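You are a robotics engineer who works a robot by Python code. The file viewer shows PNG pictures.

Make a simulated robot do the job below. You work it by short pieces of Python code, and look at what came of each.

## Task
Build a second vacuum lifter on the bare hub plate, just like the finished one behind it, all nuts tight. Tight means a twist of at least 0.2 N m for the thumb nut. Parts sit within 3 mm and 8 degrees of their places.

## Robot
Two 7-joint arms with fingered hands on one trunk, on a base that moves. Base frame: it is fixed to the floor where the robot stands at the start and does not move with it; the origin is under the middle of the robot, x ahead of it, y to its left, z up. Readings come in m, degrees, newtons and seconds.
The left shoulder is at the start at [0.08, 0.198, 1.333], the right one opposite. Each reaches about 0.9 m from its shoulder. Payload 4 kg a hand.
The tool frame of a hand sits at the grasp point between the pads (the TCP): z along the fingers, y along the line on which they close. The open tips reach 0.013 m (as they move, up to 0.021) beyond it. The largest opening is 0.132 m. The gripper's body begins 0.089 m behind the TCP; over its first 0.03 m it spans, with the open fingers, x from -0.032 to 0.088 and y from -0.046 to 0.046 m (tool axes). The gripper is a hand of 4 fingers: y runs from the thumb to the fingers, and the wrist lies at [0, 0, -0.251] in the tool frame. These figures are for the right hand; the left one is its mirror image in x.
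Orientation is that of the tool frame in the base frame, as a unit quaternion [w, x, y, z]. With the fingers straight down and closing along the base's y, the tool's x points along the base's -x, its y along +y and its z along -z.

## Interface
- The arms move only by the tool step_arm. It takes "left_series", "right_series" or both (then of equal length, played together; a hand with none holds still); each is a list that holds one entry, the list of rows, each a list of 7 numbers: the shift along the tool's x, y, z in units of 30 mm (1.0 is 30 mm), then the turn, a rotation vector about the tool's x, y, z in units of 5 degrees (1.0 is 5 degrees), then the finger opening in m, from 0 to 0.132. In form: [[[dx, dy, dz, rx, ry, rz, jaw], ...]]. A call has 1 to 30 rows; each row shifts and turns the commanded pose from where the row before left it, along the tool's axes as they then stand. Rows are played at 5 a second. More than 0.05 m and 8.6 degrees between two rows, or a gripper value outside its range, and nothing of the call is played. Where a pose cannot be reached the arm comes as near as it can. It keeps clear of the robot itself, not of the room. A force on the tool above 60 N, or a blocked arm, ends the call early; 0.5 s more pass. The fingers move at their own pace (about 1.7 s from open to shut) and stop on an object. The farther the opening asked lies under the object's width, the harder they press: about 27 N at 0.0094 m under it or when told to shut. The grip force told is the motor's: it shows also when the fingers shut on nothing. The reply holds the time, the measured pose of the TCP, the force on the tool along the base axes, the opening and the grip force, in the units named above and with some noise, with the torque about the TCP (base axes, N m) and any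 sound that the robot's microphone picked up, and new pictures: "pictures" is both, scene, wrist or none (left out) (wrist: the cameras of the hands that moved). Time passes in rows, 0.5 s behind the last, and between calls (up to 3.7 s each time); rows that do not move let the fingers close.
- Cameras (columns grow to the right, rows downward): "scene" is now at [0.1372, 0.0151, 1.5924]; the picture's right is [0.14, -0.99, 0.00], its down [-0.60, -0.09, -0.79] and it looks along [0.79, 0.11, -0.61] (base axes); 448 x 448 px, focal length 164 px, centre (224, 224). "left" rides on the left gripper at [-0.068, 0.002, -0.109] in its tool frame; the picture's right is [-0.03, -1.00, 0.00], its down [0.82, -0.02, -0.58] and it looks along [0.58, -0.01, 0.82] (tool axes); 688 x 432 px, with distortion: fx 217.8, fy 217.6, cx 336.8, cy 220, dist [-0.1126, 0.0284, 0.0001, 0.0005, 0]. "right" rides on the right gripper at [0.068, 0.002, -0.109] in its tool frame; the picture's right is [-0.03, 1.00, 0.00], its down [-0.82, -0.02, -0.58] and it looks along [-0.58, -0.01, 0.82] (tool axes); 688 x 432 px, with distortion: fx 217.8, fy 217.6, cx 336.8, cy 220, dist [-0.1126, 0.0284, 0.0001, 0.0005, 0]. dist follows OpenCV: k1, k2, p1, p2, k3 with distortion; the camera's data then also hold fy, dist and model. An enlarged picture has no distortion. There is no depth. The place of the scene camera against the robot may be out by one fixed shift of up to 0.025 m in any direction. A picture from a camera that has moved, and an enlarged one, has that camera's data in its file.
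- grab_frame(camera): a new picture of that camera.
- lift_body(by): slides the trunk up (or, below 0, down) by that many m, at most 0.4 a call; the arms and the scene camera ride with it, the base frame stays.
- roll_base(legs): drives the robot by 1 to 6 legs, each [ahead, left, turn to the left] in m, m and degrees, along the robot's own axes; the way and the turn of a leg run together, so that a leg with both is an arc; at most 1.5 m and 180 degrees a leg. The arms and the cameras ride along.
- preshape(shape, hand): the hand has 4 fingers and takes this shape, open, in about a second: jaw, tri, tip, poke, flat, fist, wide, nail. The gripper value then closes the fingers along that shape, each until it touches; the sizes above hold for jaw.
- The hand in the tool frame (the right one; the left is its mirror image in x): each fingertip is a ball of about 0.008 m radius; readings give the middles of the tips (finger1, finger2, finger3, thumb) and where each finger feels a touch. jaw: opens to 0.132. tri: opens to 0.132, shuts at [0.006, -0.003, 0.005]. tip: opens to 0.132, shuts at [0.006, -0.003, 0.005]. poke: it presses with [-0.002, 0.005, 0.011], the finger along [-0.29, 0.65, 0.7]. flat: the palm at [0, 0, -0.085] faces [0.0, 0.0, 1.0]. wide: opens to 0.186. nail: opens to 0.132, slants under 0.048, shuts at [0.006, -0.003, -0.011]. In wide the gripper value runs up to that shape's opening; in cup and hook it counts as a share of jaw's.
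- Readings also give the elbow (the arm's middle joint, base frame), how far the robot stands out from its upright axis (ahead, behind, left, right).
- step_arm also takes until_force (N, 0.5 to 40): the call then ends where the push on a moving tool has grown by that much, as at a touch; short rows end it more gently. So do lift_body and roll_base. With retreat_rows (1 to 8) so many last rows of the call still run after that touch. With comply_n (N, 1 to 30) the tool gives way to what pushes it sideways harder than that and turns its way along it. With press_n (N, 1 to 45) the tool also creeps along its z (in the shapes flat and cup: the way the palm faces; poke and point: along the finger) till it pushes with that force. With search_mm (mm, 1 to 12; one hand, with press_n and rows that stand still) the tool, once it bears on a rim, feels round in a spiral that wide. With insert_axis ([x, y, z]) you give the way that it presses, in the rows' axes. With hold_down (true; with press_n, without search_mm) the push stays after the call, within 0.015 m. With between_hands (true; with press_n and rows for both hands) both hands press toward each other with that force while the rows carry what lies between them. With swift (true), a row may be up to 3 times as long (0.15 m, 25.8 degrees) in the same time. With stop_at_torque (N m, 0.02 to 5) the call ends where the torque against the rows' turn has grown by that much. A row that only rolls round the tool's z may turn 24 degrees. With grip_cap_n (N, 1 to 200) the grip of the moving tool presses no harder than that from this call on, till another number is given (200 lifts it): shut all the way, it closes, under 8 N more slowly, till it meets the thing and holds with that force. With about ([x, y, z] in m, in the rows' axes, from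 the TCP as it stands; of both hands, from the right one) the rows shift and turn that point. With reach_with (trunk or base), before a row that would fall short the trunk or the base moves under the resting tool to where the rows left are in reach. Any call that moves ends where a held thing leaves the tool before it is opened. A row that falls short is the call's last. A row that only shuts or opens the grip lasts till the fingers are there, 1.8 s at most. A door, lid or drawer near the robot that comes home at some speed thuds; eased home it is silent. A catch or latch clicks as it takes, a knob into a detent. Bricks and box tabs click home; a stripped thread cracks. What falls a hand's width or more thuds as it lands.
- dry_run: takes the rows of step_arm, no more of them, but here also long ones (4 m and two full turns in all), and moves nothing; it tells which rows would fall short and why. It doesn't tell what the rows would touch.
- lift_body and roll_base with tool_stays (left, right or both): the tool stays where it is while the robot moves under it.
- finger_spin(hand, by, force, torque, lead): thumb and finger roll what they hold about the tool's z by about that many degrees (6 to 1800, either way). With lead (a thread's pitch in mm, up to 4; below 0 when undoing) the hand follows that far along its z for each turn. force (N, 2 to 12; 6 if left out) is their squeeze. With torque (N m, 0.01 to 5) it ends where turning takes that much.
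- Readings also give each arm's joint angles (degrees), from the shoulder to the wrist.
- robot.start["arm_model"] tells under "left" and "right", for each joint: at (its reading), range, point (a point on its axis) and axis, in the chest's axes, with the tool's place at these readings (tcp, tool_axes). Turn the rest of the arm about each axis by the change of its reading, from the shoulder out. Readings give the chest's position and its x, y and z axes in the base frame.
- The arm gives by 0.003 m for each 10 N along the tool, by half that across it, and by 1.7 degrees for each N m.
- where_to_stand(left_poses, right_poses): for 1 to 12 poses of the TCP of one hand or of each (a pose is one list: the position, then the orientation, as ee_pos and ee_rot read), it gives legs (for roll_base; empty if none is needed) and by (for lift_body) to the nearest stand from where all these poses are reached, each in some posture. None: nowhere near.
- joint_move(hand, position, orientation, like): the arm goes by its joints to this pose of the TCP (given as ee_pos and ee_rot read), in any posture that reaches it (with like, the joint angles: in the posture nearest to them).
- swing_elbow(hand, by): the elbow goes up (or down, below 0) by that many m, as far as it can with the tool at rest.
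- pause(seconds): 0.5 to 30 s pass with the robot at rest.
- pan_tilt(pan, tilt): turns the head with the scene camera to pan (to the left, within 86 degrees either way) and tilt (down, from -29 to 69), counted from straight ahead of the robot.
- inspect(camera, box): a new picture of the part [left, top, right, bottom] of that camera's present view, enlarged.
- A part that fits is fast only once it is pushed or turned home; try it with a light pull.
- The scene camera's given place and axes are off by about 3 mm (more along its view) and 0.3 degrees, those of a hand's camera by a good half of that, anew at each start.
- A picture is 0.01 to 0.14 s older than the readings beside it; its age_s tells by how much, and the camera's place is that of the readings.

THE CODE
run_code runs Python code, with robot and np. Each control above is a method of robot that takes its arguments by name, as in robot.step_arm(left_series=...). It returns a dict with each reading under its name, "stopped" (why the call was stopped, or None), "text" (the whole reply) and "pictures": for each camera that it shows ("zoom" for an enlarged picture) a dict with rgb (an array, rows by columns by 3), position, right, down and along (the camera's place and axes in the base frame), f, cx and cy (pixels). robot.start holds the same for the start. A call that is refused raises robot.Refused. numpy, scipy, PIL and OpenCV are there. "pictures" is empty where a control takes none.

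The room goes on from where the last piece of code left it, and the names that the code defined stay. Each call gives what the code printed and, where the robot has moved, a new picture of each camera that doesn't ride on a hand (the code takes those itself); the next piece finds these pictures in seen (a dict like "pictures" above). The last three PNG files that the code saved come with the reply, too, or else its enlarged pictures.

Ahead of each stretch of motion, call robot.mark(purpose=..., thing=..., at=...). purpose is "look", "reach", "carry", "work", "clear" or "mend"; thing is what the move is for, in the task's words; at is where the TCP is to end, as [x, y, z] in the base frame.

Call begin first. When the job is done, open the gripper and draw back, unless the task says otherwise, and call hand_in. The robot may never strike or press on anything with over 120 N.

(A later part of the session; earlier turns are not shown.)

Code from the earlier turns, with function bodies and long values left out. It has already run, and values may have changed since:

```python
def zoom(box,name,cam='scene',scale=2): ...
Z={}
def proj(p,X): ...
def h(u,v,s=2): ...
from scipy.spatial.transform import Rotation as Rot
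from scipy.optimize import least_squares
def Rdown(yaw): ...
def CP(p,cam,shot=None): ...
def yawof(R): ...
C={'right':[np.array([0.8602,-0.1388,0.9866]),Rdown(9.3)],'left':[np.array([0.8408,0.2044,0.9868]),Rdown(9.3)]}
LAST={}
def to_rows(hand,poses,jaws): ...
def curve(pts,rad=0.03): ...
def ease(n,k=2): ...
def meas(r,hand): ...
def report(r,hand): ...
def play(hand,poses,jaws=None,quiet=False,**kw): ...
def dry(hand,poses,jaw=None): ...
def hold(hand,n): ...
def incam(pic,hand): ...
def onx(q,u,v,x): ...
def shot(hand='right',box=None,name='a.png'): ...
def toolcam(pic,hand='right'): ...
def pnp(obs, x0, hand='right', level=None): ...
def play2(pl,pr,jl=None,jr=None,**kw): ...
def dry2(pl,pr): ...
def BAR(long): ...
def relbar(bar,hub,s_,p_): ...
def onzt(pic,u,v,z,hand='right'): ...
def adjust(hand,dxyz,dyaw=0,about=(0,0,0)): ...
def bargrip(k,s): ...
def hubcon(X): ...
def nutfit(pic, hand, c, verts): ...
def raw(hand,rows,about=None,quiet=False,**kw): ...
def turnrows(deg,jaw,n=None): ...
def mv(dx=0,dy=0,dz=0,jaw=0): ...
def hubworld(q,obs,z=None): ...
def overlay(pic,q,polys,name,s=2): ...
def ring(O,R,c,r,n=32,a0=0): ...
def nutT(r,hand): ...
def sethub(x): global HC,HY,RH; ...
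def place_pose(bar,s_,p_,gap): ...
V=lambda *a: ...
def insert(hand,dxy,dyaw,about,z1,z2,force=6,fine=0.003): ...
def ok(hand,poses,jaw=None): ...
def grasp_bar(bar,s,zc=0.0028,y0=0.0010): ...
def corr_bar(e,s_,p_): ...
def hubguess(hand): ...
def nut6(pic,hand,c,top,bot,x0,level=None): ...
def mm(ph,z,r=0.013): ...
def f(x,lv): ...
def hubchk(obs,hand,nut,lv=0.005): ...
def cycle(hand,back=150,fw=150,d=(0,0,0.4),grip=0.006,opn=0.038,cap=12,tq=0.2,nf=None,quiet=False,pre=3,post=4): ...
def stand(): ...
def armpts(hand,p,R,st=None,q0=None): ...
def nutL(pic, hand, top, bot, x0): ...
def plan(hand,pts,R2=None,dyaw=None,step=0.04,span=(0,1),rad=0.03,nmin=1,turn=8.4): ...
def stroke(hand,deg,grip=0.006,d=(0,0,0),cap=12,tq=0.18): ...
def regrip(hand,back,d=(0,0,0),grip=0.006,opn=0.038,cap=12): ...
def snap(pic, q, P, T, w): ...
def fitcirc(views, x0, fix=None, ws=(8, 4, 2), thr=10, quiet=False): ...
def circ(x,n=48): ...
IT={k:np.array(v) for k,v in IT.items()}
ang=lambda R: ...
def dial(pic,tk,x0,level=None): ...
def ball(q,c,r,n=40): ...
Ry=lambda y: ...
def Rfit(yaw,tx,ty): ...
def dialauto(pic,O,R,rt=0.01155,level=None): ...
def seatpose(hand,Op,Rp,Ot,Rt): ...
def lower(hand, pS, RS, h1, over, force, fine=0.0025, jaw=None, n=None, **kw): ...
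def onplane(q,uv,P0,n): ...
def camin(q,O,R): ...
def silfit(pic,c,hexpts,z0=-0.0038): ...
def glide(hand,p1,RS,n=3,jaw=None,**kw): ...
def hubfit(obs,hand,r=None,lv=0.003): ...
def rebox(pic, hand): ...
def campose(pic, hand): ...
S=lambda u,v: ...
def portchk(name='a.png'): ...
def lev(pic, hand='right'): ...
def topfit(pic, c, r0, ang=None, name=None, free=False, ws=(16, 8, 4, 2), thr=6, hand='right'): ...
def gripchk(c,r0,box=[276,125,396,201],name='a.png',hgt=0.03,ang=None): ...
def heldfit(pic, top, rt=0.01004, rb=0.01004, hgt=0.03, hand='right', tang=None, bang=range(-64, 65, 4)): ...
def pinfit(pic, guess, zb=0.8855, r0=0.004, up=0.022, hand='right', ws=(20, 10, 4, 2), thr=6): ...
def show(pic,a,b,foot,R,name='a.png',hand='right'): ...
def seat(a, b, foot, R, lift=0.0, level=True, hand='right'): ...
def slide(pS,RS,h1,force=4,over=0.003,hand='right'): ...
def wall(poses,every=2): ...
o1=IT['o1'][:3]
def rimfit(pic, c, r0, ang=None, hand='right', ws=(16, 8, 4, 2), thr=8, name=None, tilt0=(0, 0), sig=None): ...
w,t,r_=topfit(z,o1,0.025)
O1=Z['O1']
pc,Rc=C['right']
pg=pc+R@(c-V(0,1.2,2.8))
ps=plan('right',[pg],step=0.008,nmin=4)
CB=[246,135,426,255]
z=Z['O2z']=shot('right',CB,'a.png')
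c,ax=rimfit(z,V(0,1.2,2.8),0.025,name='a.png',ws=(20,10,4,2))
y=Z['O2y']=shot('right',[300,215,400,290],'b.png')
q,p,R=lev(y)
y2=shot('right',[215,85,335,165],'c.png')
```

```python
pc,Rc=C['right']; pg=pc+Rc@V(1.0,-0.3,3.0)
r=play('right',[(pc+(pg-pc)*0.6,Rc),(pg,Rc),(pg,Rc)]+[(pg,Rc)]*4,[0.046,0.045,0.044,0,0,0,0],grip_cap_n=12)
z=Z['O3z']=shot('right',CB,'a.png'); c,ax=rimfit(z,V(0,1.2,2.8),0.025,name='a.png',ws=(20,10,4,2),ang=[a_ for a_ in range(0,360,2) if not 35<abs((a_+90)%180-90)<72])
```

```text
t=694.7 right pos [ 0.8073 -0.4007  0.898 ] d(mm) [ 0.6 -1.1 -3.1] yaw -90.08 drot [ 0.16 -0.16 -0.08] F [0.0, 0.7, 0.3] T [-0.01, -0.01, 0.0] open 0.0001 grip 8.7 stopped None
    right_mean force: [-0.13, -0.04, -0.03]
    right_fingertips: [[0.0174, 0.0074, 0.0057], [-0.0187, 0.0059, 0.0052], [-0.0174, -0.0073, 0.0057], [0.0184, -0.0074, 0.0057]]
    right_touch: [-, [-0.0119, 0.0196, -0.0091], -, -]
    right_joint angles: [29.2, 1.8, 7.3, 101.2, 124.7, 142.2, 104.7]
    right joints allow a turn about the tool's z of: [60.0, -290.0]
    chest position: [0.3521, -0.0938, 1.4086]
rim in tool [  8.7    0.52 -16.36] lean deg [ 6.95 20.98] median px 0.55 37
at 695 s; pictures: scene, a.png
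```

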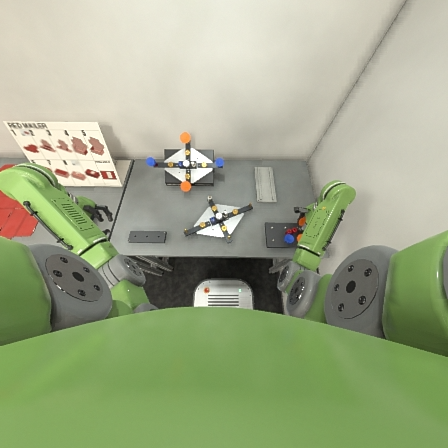

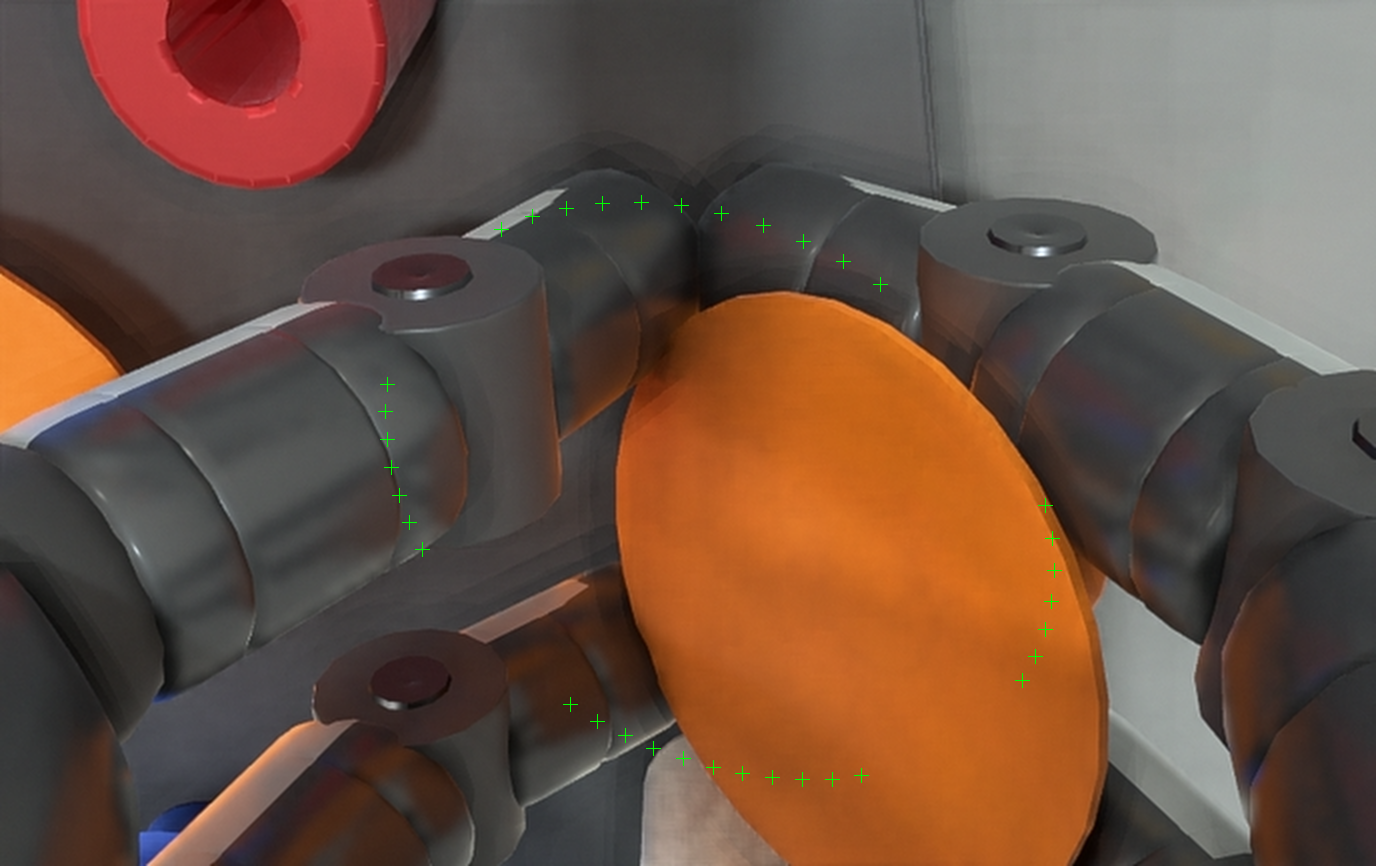

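```python
Z['O4']=shot('right',None,'a.png'); z=Z['O4z']=shot('right',[266,150,466,290],'b.png'); Z['S1']=zoom([265,195,335,255],'c.png')
```

```text
at 695 s; pictures: a.png, b.png, c.png
```

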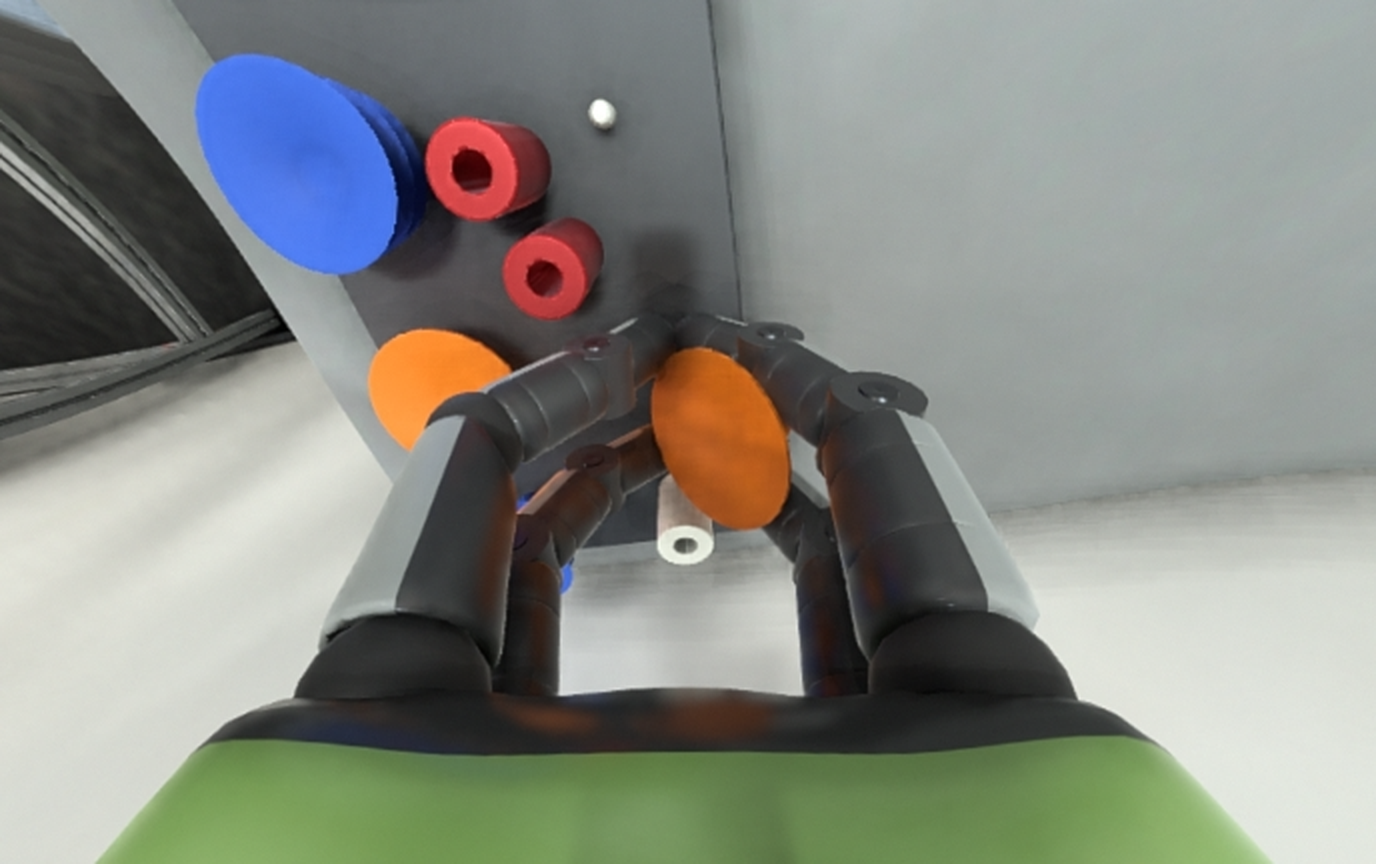

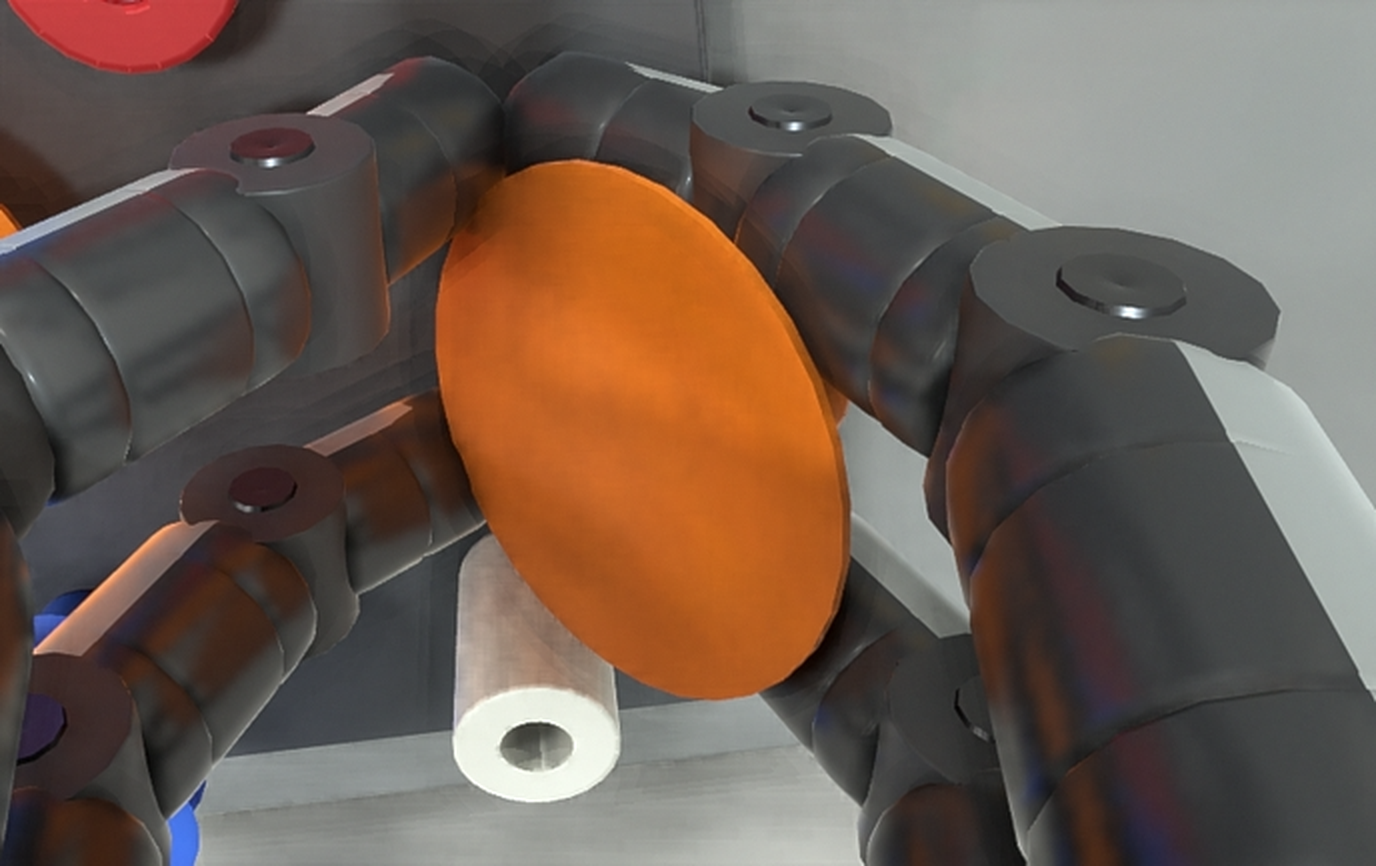

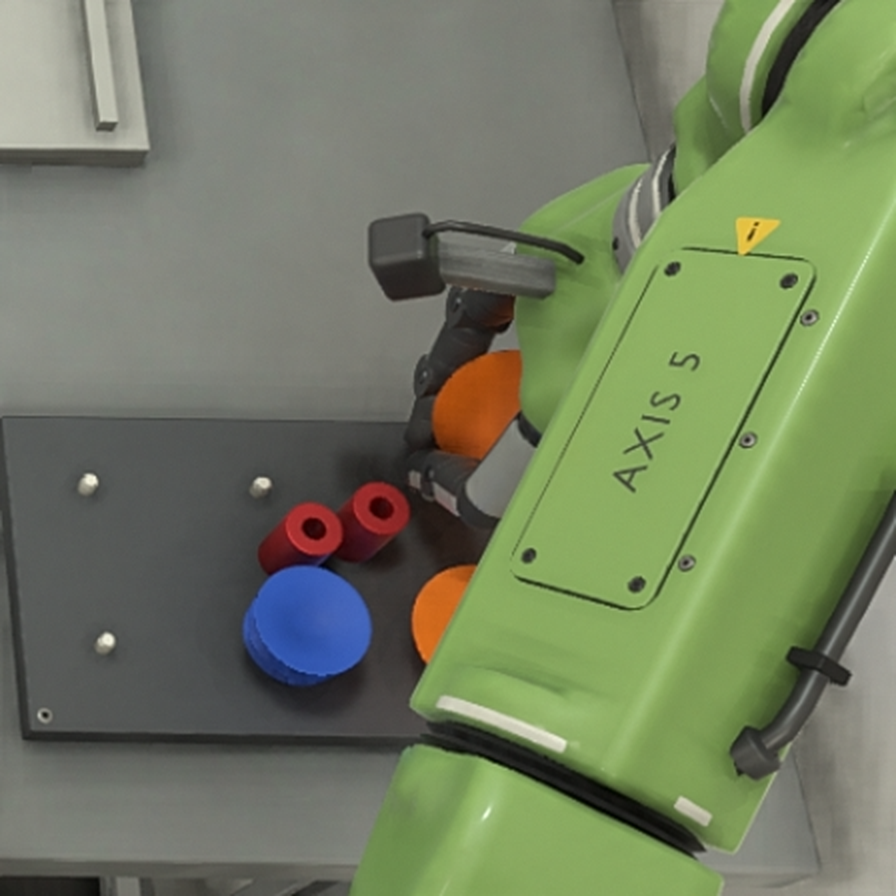

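```python
z=Z['O4z']; q=toolcam(z)
pts=np.array([(437,320),(455,235),(500,183),(570,160),(640,183),(720,250),(780,320),(825,410),(842,520),(835,610),(790,676),(710,699),(630,675),(550,610),(490,525),(450,420)],float)
def circpose(q,pts,r0,x0):
    uv=np.array([h(*p_) for p_ in pts]); an=np.radians(np.arange(0,360,0.5)); U=np.stack([np.cos(an),np.sin(an),0*an],1)
    def f(x):
        P=proj(q,x[:3]+r0*U@Rot.from_rotvec([-x[4],x[3],0]).as_matrix().T); return np.linalg.norm(uv[:,None]-P[None],axis=2).min(1)
    s=least_squares(f,x0,x_scale=[.001]*3+[.02]*2,diff_step=1e-3); return s.x,np.sqrt(np.mean(s.fun**2))
for t0 in [(0.1,0.9),(-0.9,-0.5)]:
    x,e=circpose(q,pts,0.025,np.r_[V(1,10,-18),t0]); Rm=Rot.from_rotvec([-x[4],x[3],0]).as_matrix()
    print((x[:3]*1000).round(1),np.degrees(x[3:]).round(1),'axis',Rm[:,2].round(3),e)
    if t0[1]>0: xc,Rcup=x[:3].copy(),Rm
tc=np.array([-0.0119,0.0196,-0.0091]); l=Rcup.T@(tc-xc); print('touch on cup: radius',np.hypot(*l[:2])*1000,'below rim',l[2]*1000)
for tp in LAST['r']['right_fingertips']:
    l=Rcup.T@(np.array(tp)-xc); print('tip radius',round(np.hypot(*l[:2])*1000,1),'below rim',round(l[2]*1000,1))
overlay(z,q,[(ring(xc,Rcup,[0,0,0],0.025,48),(0,255,0)),(ring(xc,Rcup,[0,0,0.0225],0.009),(0,255,255)),(ring(xc,Rcup,[0,0,0.01],0.009),(0,255,255)),([tc],(255,0,0))],'a.png')
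print('stem end',(xc+Rcup[:,2]*0.0225)*1000)
```

```text
[ -0.3   9.6 -16.2] [-2.7 49.7] axis [-0.041  0.763  0.645] 0.9701054297983445
[  1.8  14.3 -15.2] [-49.5 -48. ] axis [-0.67  -0.65   0.359] 0.9827869275097784
touch on cup: radius 11.099854351317743 below rim 12.715529982315003
tip radius 25.7 below rim 11.7
tip radius 25.9 below rim 11.8
tip radius 32.4 below rim 2.0
tip radius 33.4 below rim 0.4
stem end [-1.2648 26.7286 -1.6826]
at 695 s; pictures: a.png
```

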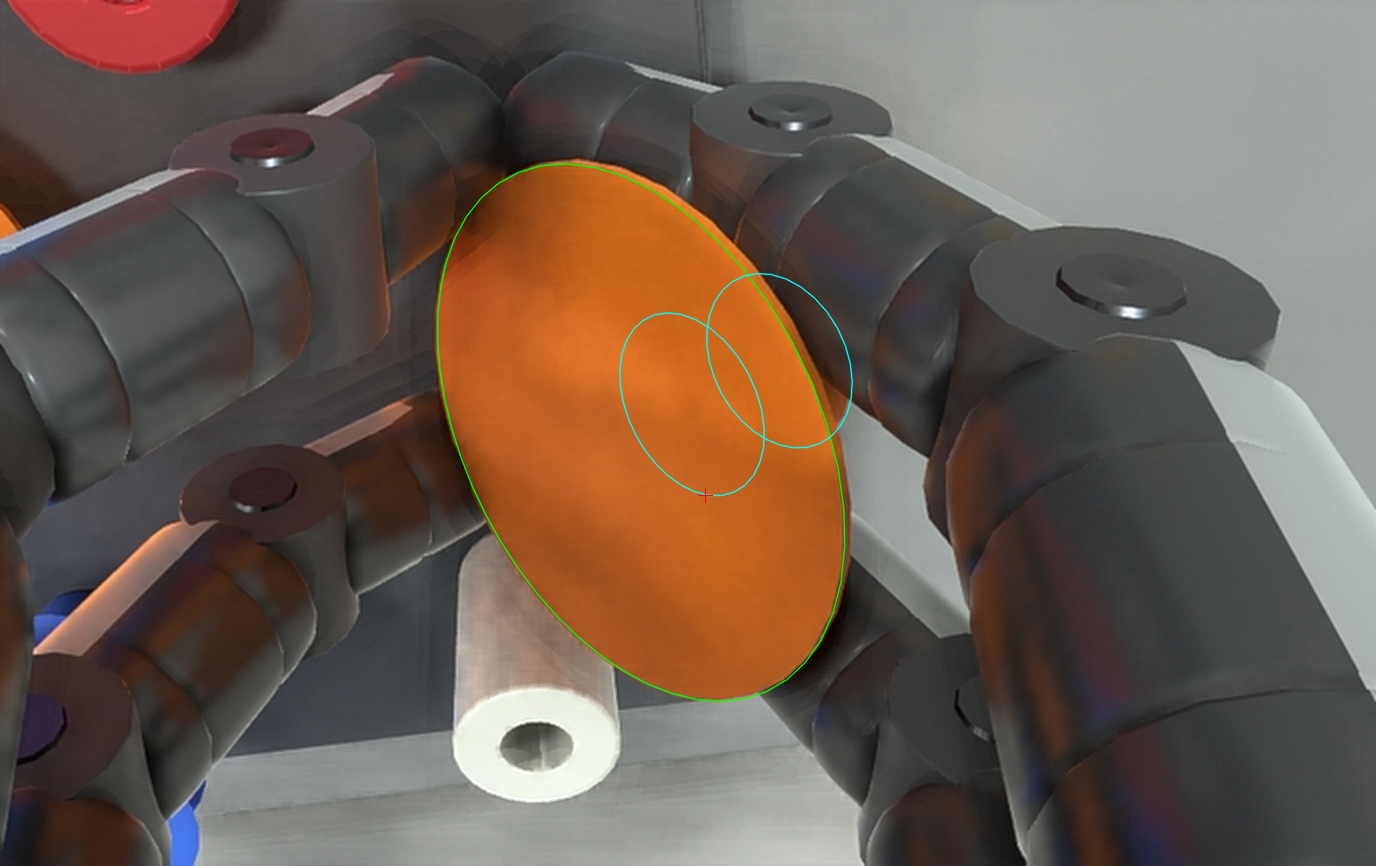

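```python
def Rtilt(yaw,tilt): return Rdown(yaw)@Rot.from_euler('x',tilt,degrees=True).as_matrix()
axc=Rcup[:,2]
for tl in (47,-47): print(tl,Rtilt(110,tl)@axc,Rtilt(110,tl)[:,2])
PB=np.array([0.879,0.054,0.9225])
for yw in (90,110,125):
    Rp=Rtilt(yw,47); ph=PB+[0,0,0.02]-Rp@(xc+axc*0.0225)
    q_,e,P=armpts('right',ph,Rp,q0=[-30,33,16,55,131,132,-30]); print(yw,ph,np.round(q_),e,P[3:].round(3))
print({k:v for k,v in enumerate([j['range'] for j in robot.start['arm_model']['right']['joints']])} if 'joints' in robot.start['arm_model']['right'] else robot.start['arm_model']['right'].keys())
```

```text
47 [-0.0596  0.0223 -0.998 ] [ 0.6872  0.2501 -0.682 ]
-47 [-0.9465 -0.3005  0.1178] [-0.6872 -0.2501 -0.682 ]
90 [0.8985 0.0527 0.9609] [-43.   8.  11.  85. 117.  88.  27.] 0.0004189771466504139 [[ 0.529 -0.189  1.095]
 [ 0.592 -0.107  1.083]
 [ 0.715  0.053  1.132]
 [ 0.766  0.053  1.085]]
110 [0.8977 0.0595 0.9609] [-37.   1.  12.  93. 138.  75.   7.] 0.00044493235863230776 [[ 0.514 -0.222  1.085]
 [ 0.586 -0.147  1.077]
 [ 0.725 -0.003  1.132]
 [ 0.773  0.014  1.085]]
125 [0.8957 0.0641 0.9609] [-30.  -1.  12.  95. 157.  69. -14.] 0.0004518726957093297 [[ 0.512 -0.235  1.083]
 [ 0.592 -0.169  1.075]
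 [ 0.745 -0.041  1.132]
 [ 0.787 -0.012  1.085]]
dict_keys(['at', 'range', 'point', 'axis', 'slides', 'tcp', 'tool_axes'])
at 695 s; pictures: none, as the robot has not moved
```

```python
print(robot.start['arm_model']['right']['range'])
def ytpath(pts,y0,y1,t0,t1,n,ys=(0.1,0.9),ts=(0.3,1),rest=None):
    out,s=curve([C['right'][0]]+list(pts),0.025); e=ease(n); sm=lambda u:u*u*(3-2*u); P=[]
    for i,x in enumerate(e):
        u=(i+1)/n; a=float(np.clip((u-ys[0])/(ys[1]-ys[0]),0,1)); b=sm(float(np.clip((u-ts[0])/(ts[1]-ts[0]),0,1)))
        a=0.5*a+0.5*sm(a)
        R_=Rtilt(y0+(y1-y0)*a,t0+(t1-t0)*b)
        if rest is not None: R_=R_@Rot.from_rotvec(np.array(rest)*b).as_matrix()
        P.append((np.array([np.interp(x*s[-1],s,out[:,k]) for k in range(3)]),R_))
    return P
Rp=Rtilt(105,47.5); ph=PB+[0,0,0.022]-Rp@(xc+axc*0.0225); p0=C['right'][0].copy()
ps=ytpath([p0+[0,0,0.085],[0.83,-0.2,0.995],ph+[0,0,0.02],ph],-90,105,0,47.5,38,ys=(0.12,0.95),ts=(0.35,1))
rows=np.array(to_rows('right',ps,[0]*len(ps))); print(np.linalg.norm(rows[:,:3],axis=1).max()*30,np.linalg.norm(rows[:,3:6],axis=1).max()*5)
print(robot.dry_run(right_series=[to_rows('right',ps[1::2],[0]*len(ps[1::2]))])['text']); wall(ps,3)
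print([((q_[0]*1000).round(),round(yawof(q_[1]))) for q_ in ps[::3]])
```

```text
[[-107.0, 107.0], [-66.0, 124.0], [-26.0, 95.0], [2.0, 147.0], [-164.0, 164.0], [-164.0, 164.0], [-172.0, 172.0]]
15.483726469701375 8.11409611803398
every row is in reach
right fingertips at the last pose, as now bent (base frame): [[0.904, 0.04, 0.953], [0.895, 0.075, 0.954], [0.904, 0.077, 0.964], [0.913, 0.042, 0.964]]
joints to wall [np.float64(0.104), np.float64(0.104), np.float64(0.12), np.float64(0.165), np.float64(0.21), np.float64(0.259), np.float64(0.269), np.float64(0.263), np.float64(0.258), np.float64(0.253), np.float64(0.248), np.float64(0.248), np.float64(0.253), np.float64(0.253)] last [[ 0.461 -0.276  1.509]
 [ 0.461 -0.276  1.409]
 [ 0.438 -0.303  1.245]
 [ 0.514 -0.218  1.116]
 [ 0.582 -0.142  1.097]
 [ 0.719  0.01   1.133]
 [ 0.769  0.023  1.086]] [-39. -12.  41.  71. 133.  71.  18.]
[(array([ 807., -400.,  906.]), -90), (array([ 807., -400.,  948.]), -90), (array([ 809., -383.,  986.]), -81), (array([ 814., -337.,  989.]), -65), (array([ 819., -291.,  991.]), -47), (array([ 825., -245.,  993.]), -25), (array([ 831., -199.,  994.]), -3), (array([ 842., -154.,  993.]), 20), (array([ 854., -109.,  991.]), 43), (array([866., -64., 989.]), 64), (array([878., -19., 987.]), 82), (array([890.,  26., 985.]), 97), (array([898.,  58., 968.]), 105)]
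at 695 s; pictures: scene
```

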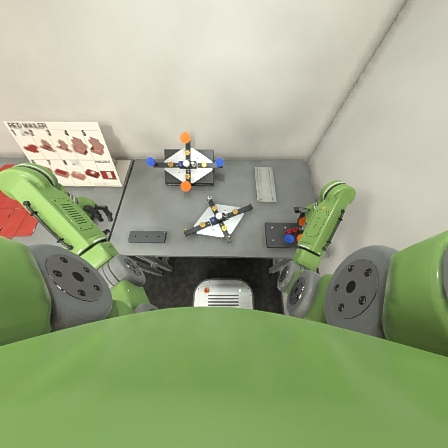

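```python
robot.mark(purpose='mend',thing='orange flat cup, lying tilted in the fingers, onto the pin of the back short arm',at=[float(x) for x in ph])
ps0=plan('right',[p0+[0,0,0.08]],step=0.016,nmin=5)
r=play('right',ps0)
OB=[266,150,466,290]
z=Z['O5z']=shot('right',OB,'a.png'); c,ax=rimfit(z,xc,0.025,name='a.png',ws=(6,3,2),tilt0=np.radians([-2.7,49.7]),sig=10)
```

```text
t=696.5 right pos [ 0.8099 -0.4017  0.9798] d(mm) [ 3.2 -2.1 -1.3] yaw -90.08 drot [ 0.16 -0.16 -0.08] F [-1.3, 0.6, 0.2] T [0.06, 0.02, 0.02] open 0.0001 grip 11.7 stopped None
    right_fingertips: [[0.0192, 0.0055, 0.0057], [-0.0184, 0.004, 0.0042], [-0.0177, -0.0057, 0.0033], [0.0186, -0.0064, 0.0054]]
    right_touch: [-, [-0.0113, 0.02, -0.0116], -, -]
    right_joint angles: [29.2, -14.8, 49.0, 84.3, 105.1, 165.0, 85.0]
    right joints allow a turn about the tool's z of: [80.0, -280.0]
    chest position: [0.3513, -0.0935, 1.4004]
rim in tool [  0.23   9.57 -18.24] lean deg [-3.32 54.16] median px 0.21 178
at 697 s; pictures: scene, a.png
```

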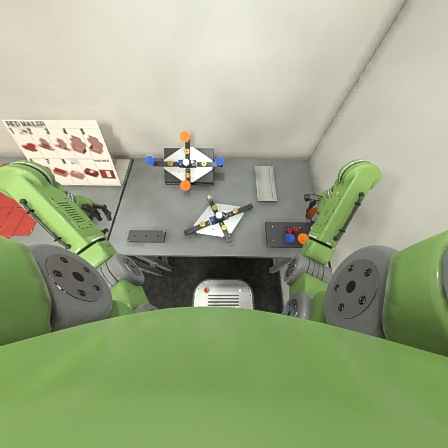

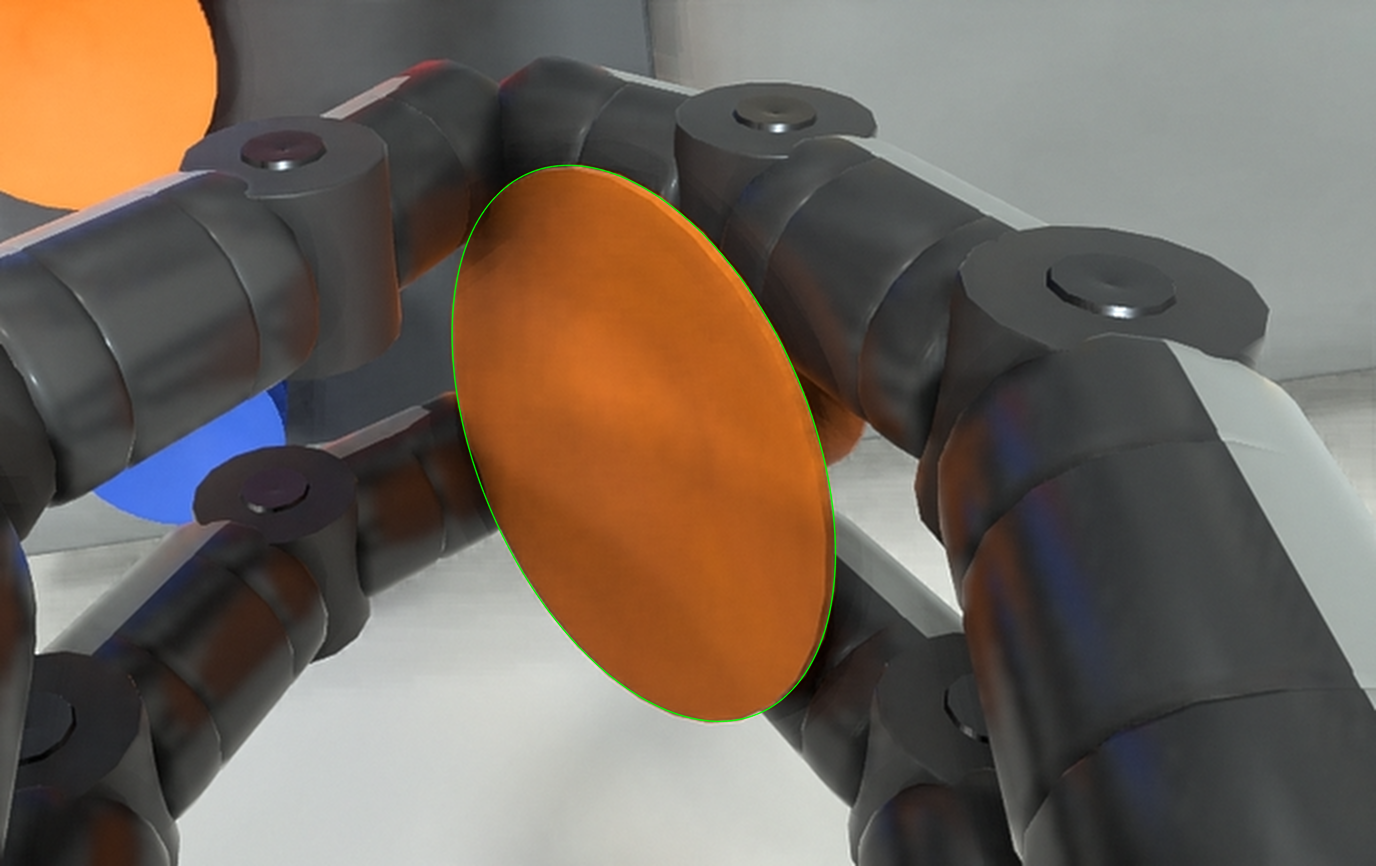

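```python
xc=c.copy(); axc=ax.copy(); Rp=Rtilt(105,52); ph=PB+[0,0,0.018]-Rp@(xc+axc*0.0225)
ps=ytpath([[0.83,-0.2,0.99],ph+[0,0,0.02],ph],-90,105,0,52,30,ys=(0.02,0.98),ts=(0.2,1))
rows=np.array(to_rows('right',ps,[0]*len(ps))); print(np.linalg.norm(rows[:,:3],axis=1).max()*30,np.linalg.norm(rows[:,3:6],axis=1).max()*5)
if ok('right',ps):
    r=play('right',ps,swift=bool(np.linalg.norm(rows[:,3:6],axis=1).max()*5>8.5))
    Z['O6']=shot('right',None,'b.png')
    z=Z['O6z']=shot('right',OB,'a.png'); c,ax=rimfit(z,xc,0.025,name='a.png',ws=(10,6,3,2),tilt0=np.radians([-3,54]),sig=10)
```

```text
17.233490129429835 9.00720387462641
t=702.9 right pos [0.8998 0.0577 0.9596] d(mm) [ 0.2 -0.9  0.3] yaw 104.91 drot [-0.05 -0.19 -0.21] F [-0.3, -0.3, -0.1] T [0.01, 0.02, -0.01] open 0.0001 grip 12.2 stopped None
    right_fingertips: [[0.0192, 0.0055, 0.0057], [-0.0184, 0.004, 0.0042], [-0.0177, -0.0057, 0.0033], [0.0186, -0.0064, 0.0054]]
    right_touch: [-, [-0.0122, 0.0185, -0.0114], -, -]
    right_joint angles: [-39.7, -14.2, 41.6, 69.6, 129.6, 64.3, 25.5]
    right joints allow a turn about the tool's z of: [150.0, -220.0]
    chest position: [0.352, -0.0927, 1.4093]
rim in tool [  0.13   9.64 -18.12] lean deg [-3.04 55.28] median px 0.23 180
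at 703 s; pictures: scene, b.png, a.png
```

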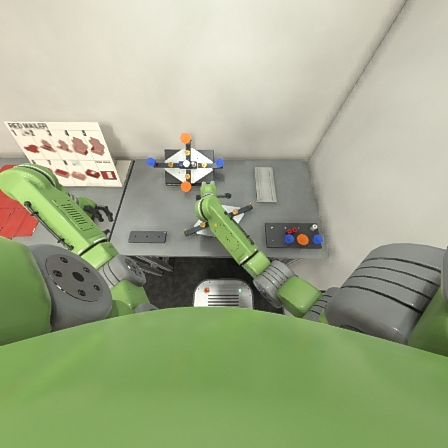

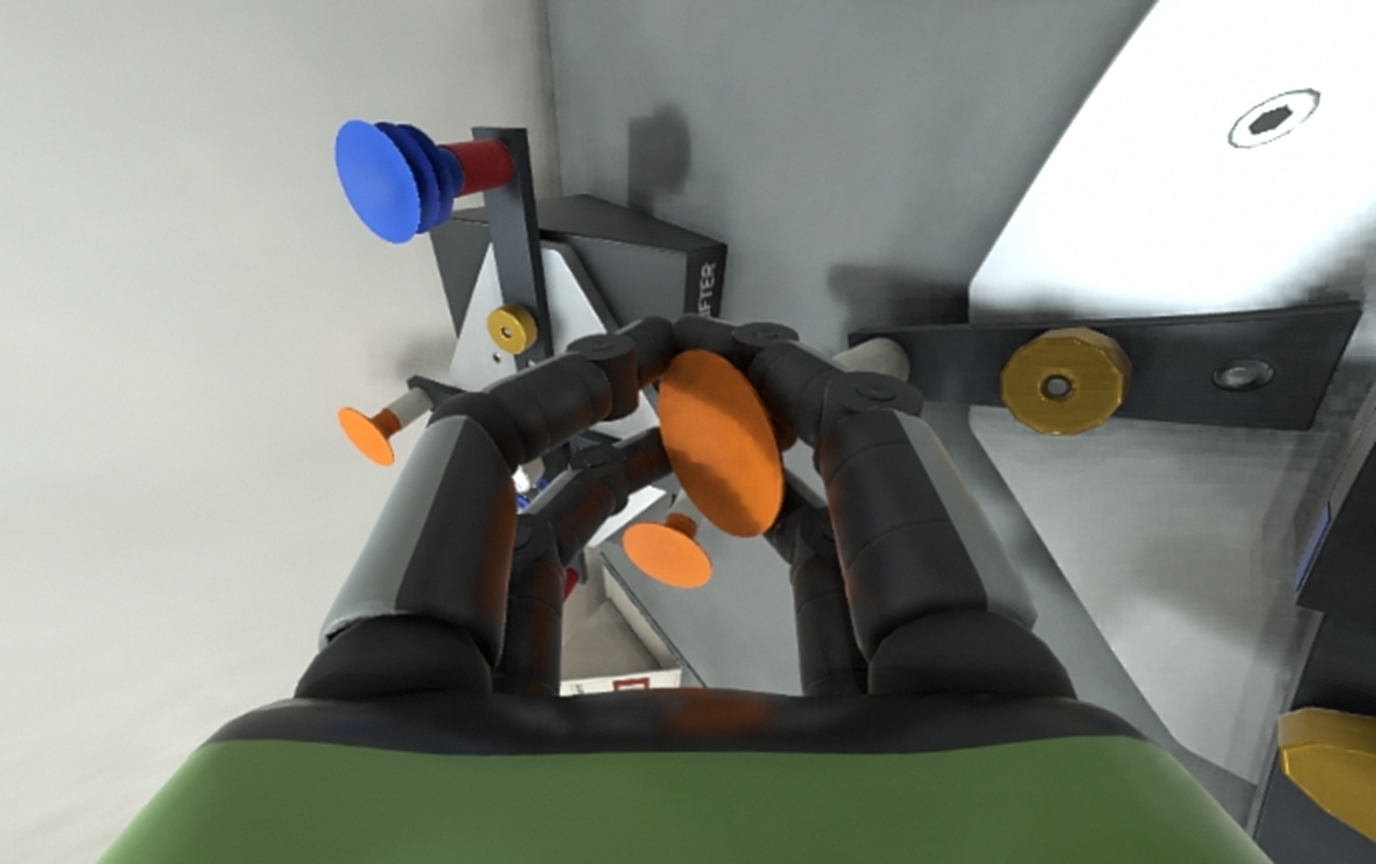

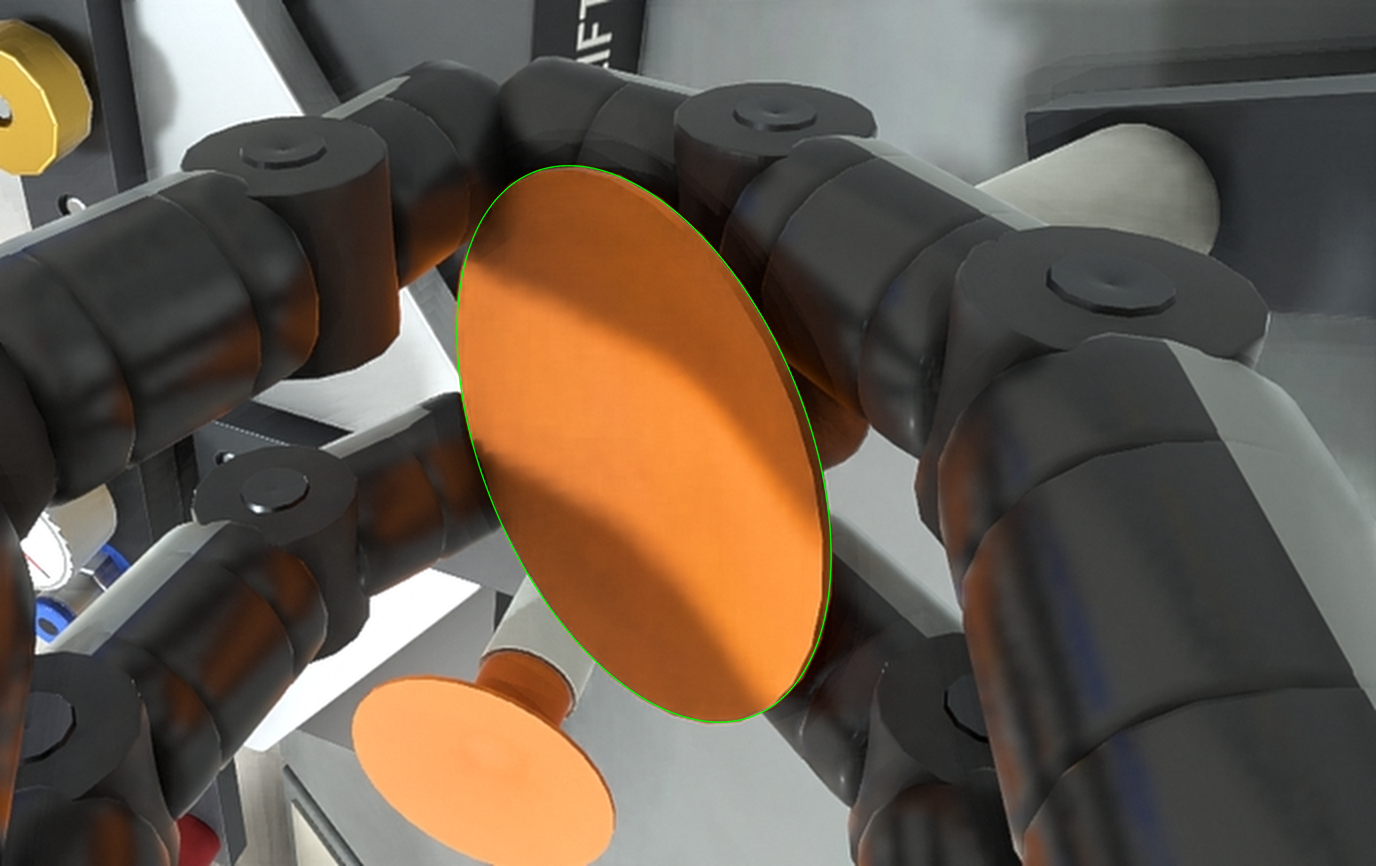

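```python
Z['O6y']=shot('right',[360,155,480,235],'a.png'); Z['Mo2']=shot('right',[150,180,230,240],'b.png'); Z['Mb3']=shot('right',[155,50,275,130],'c.png')
```

```text
at 703 s; pictures: a.png, b.png, c.png
```

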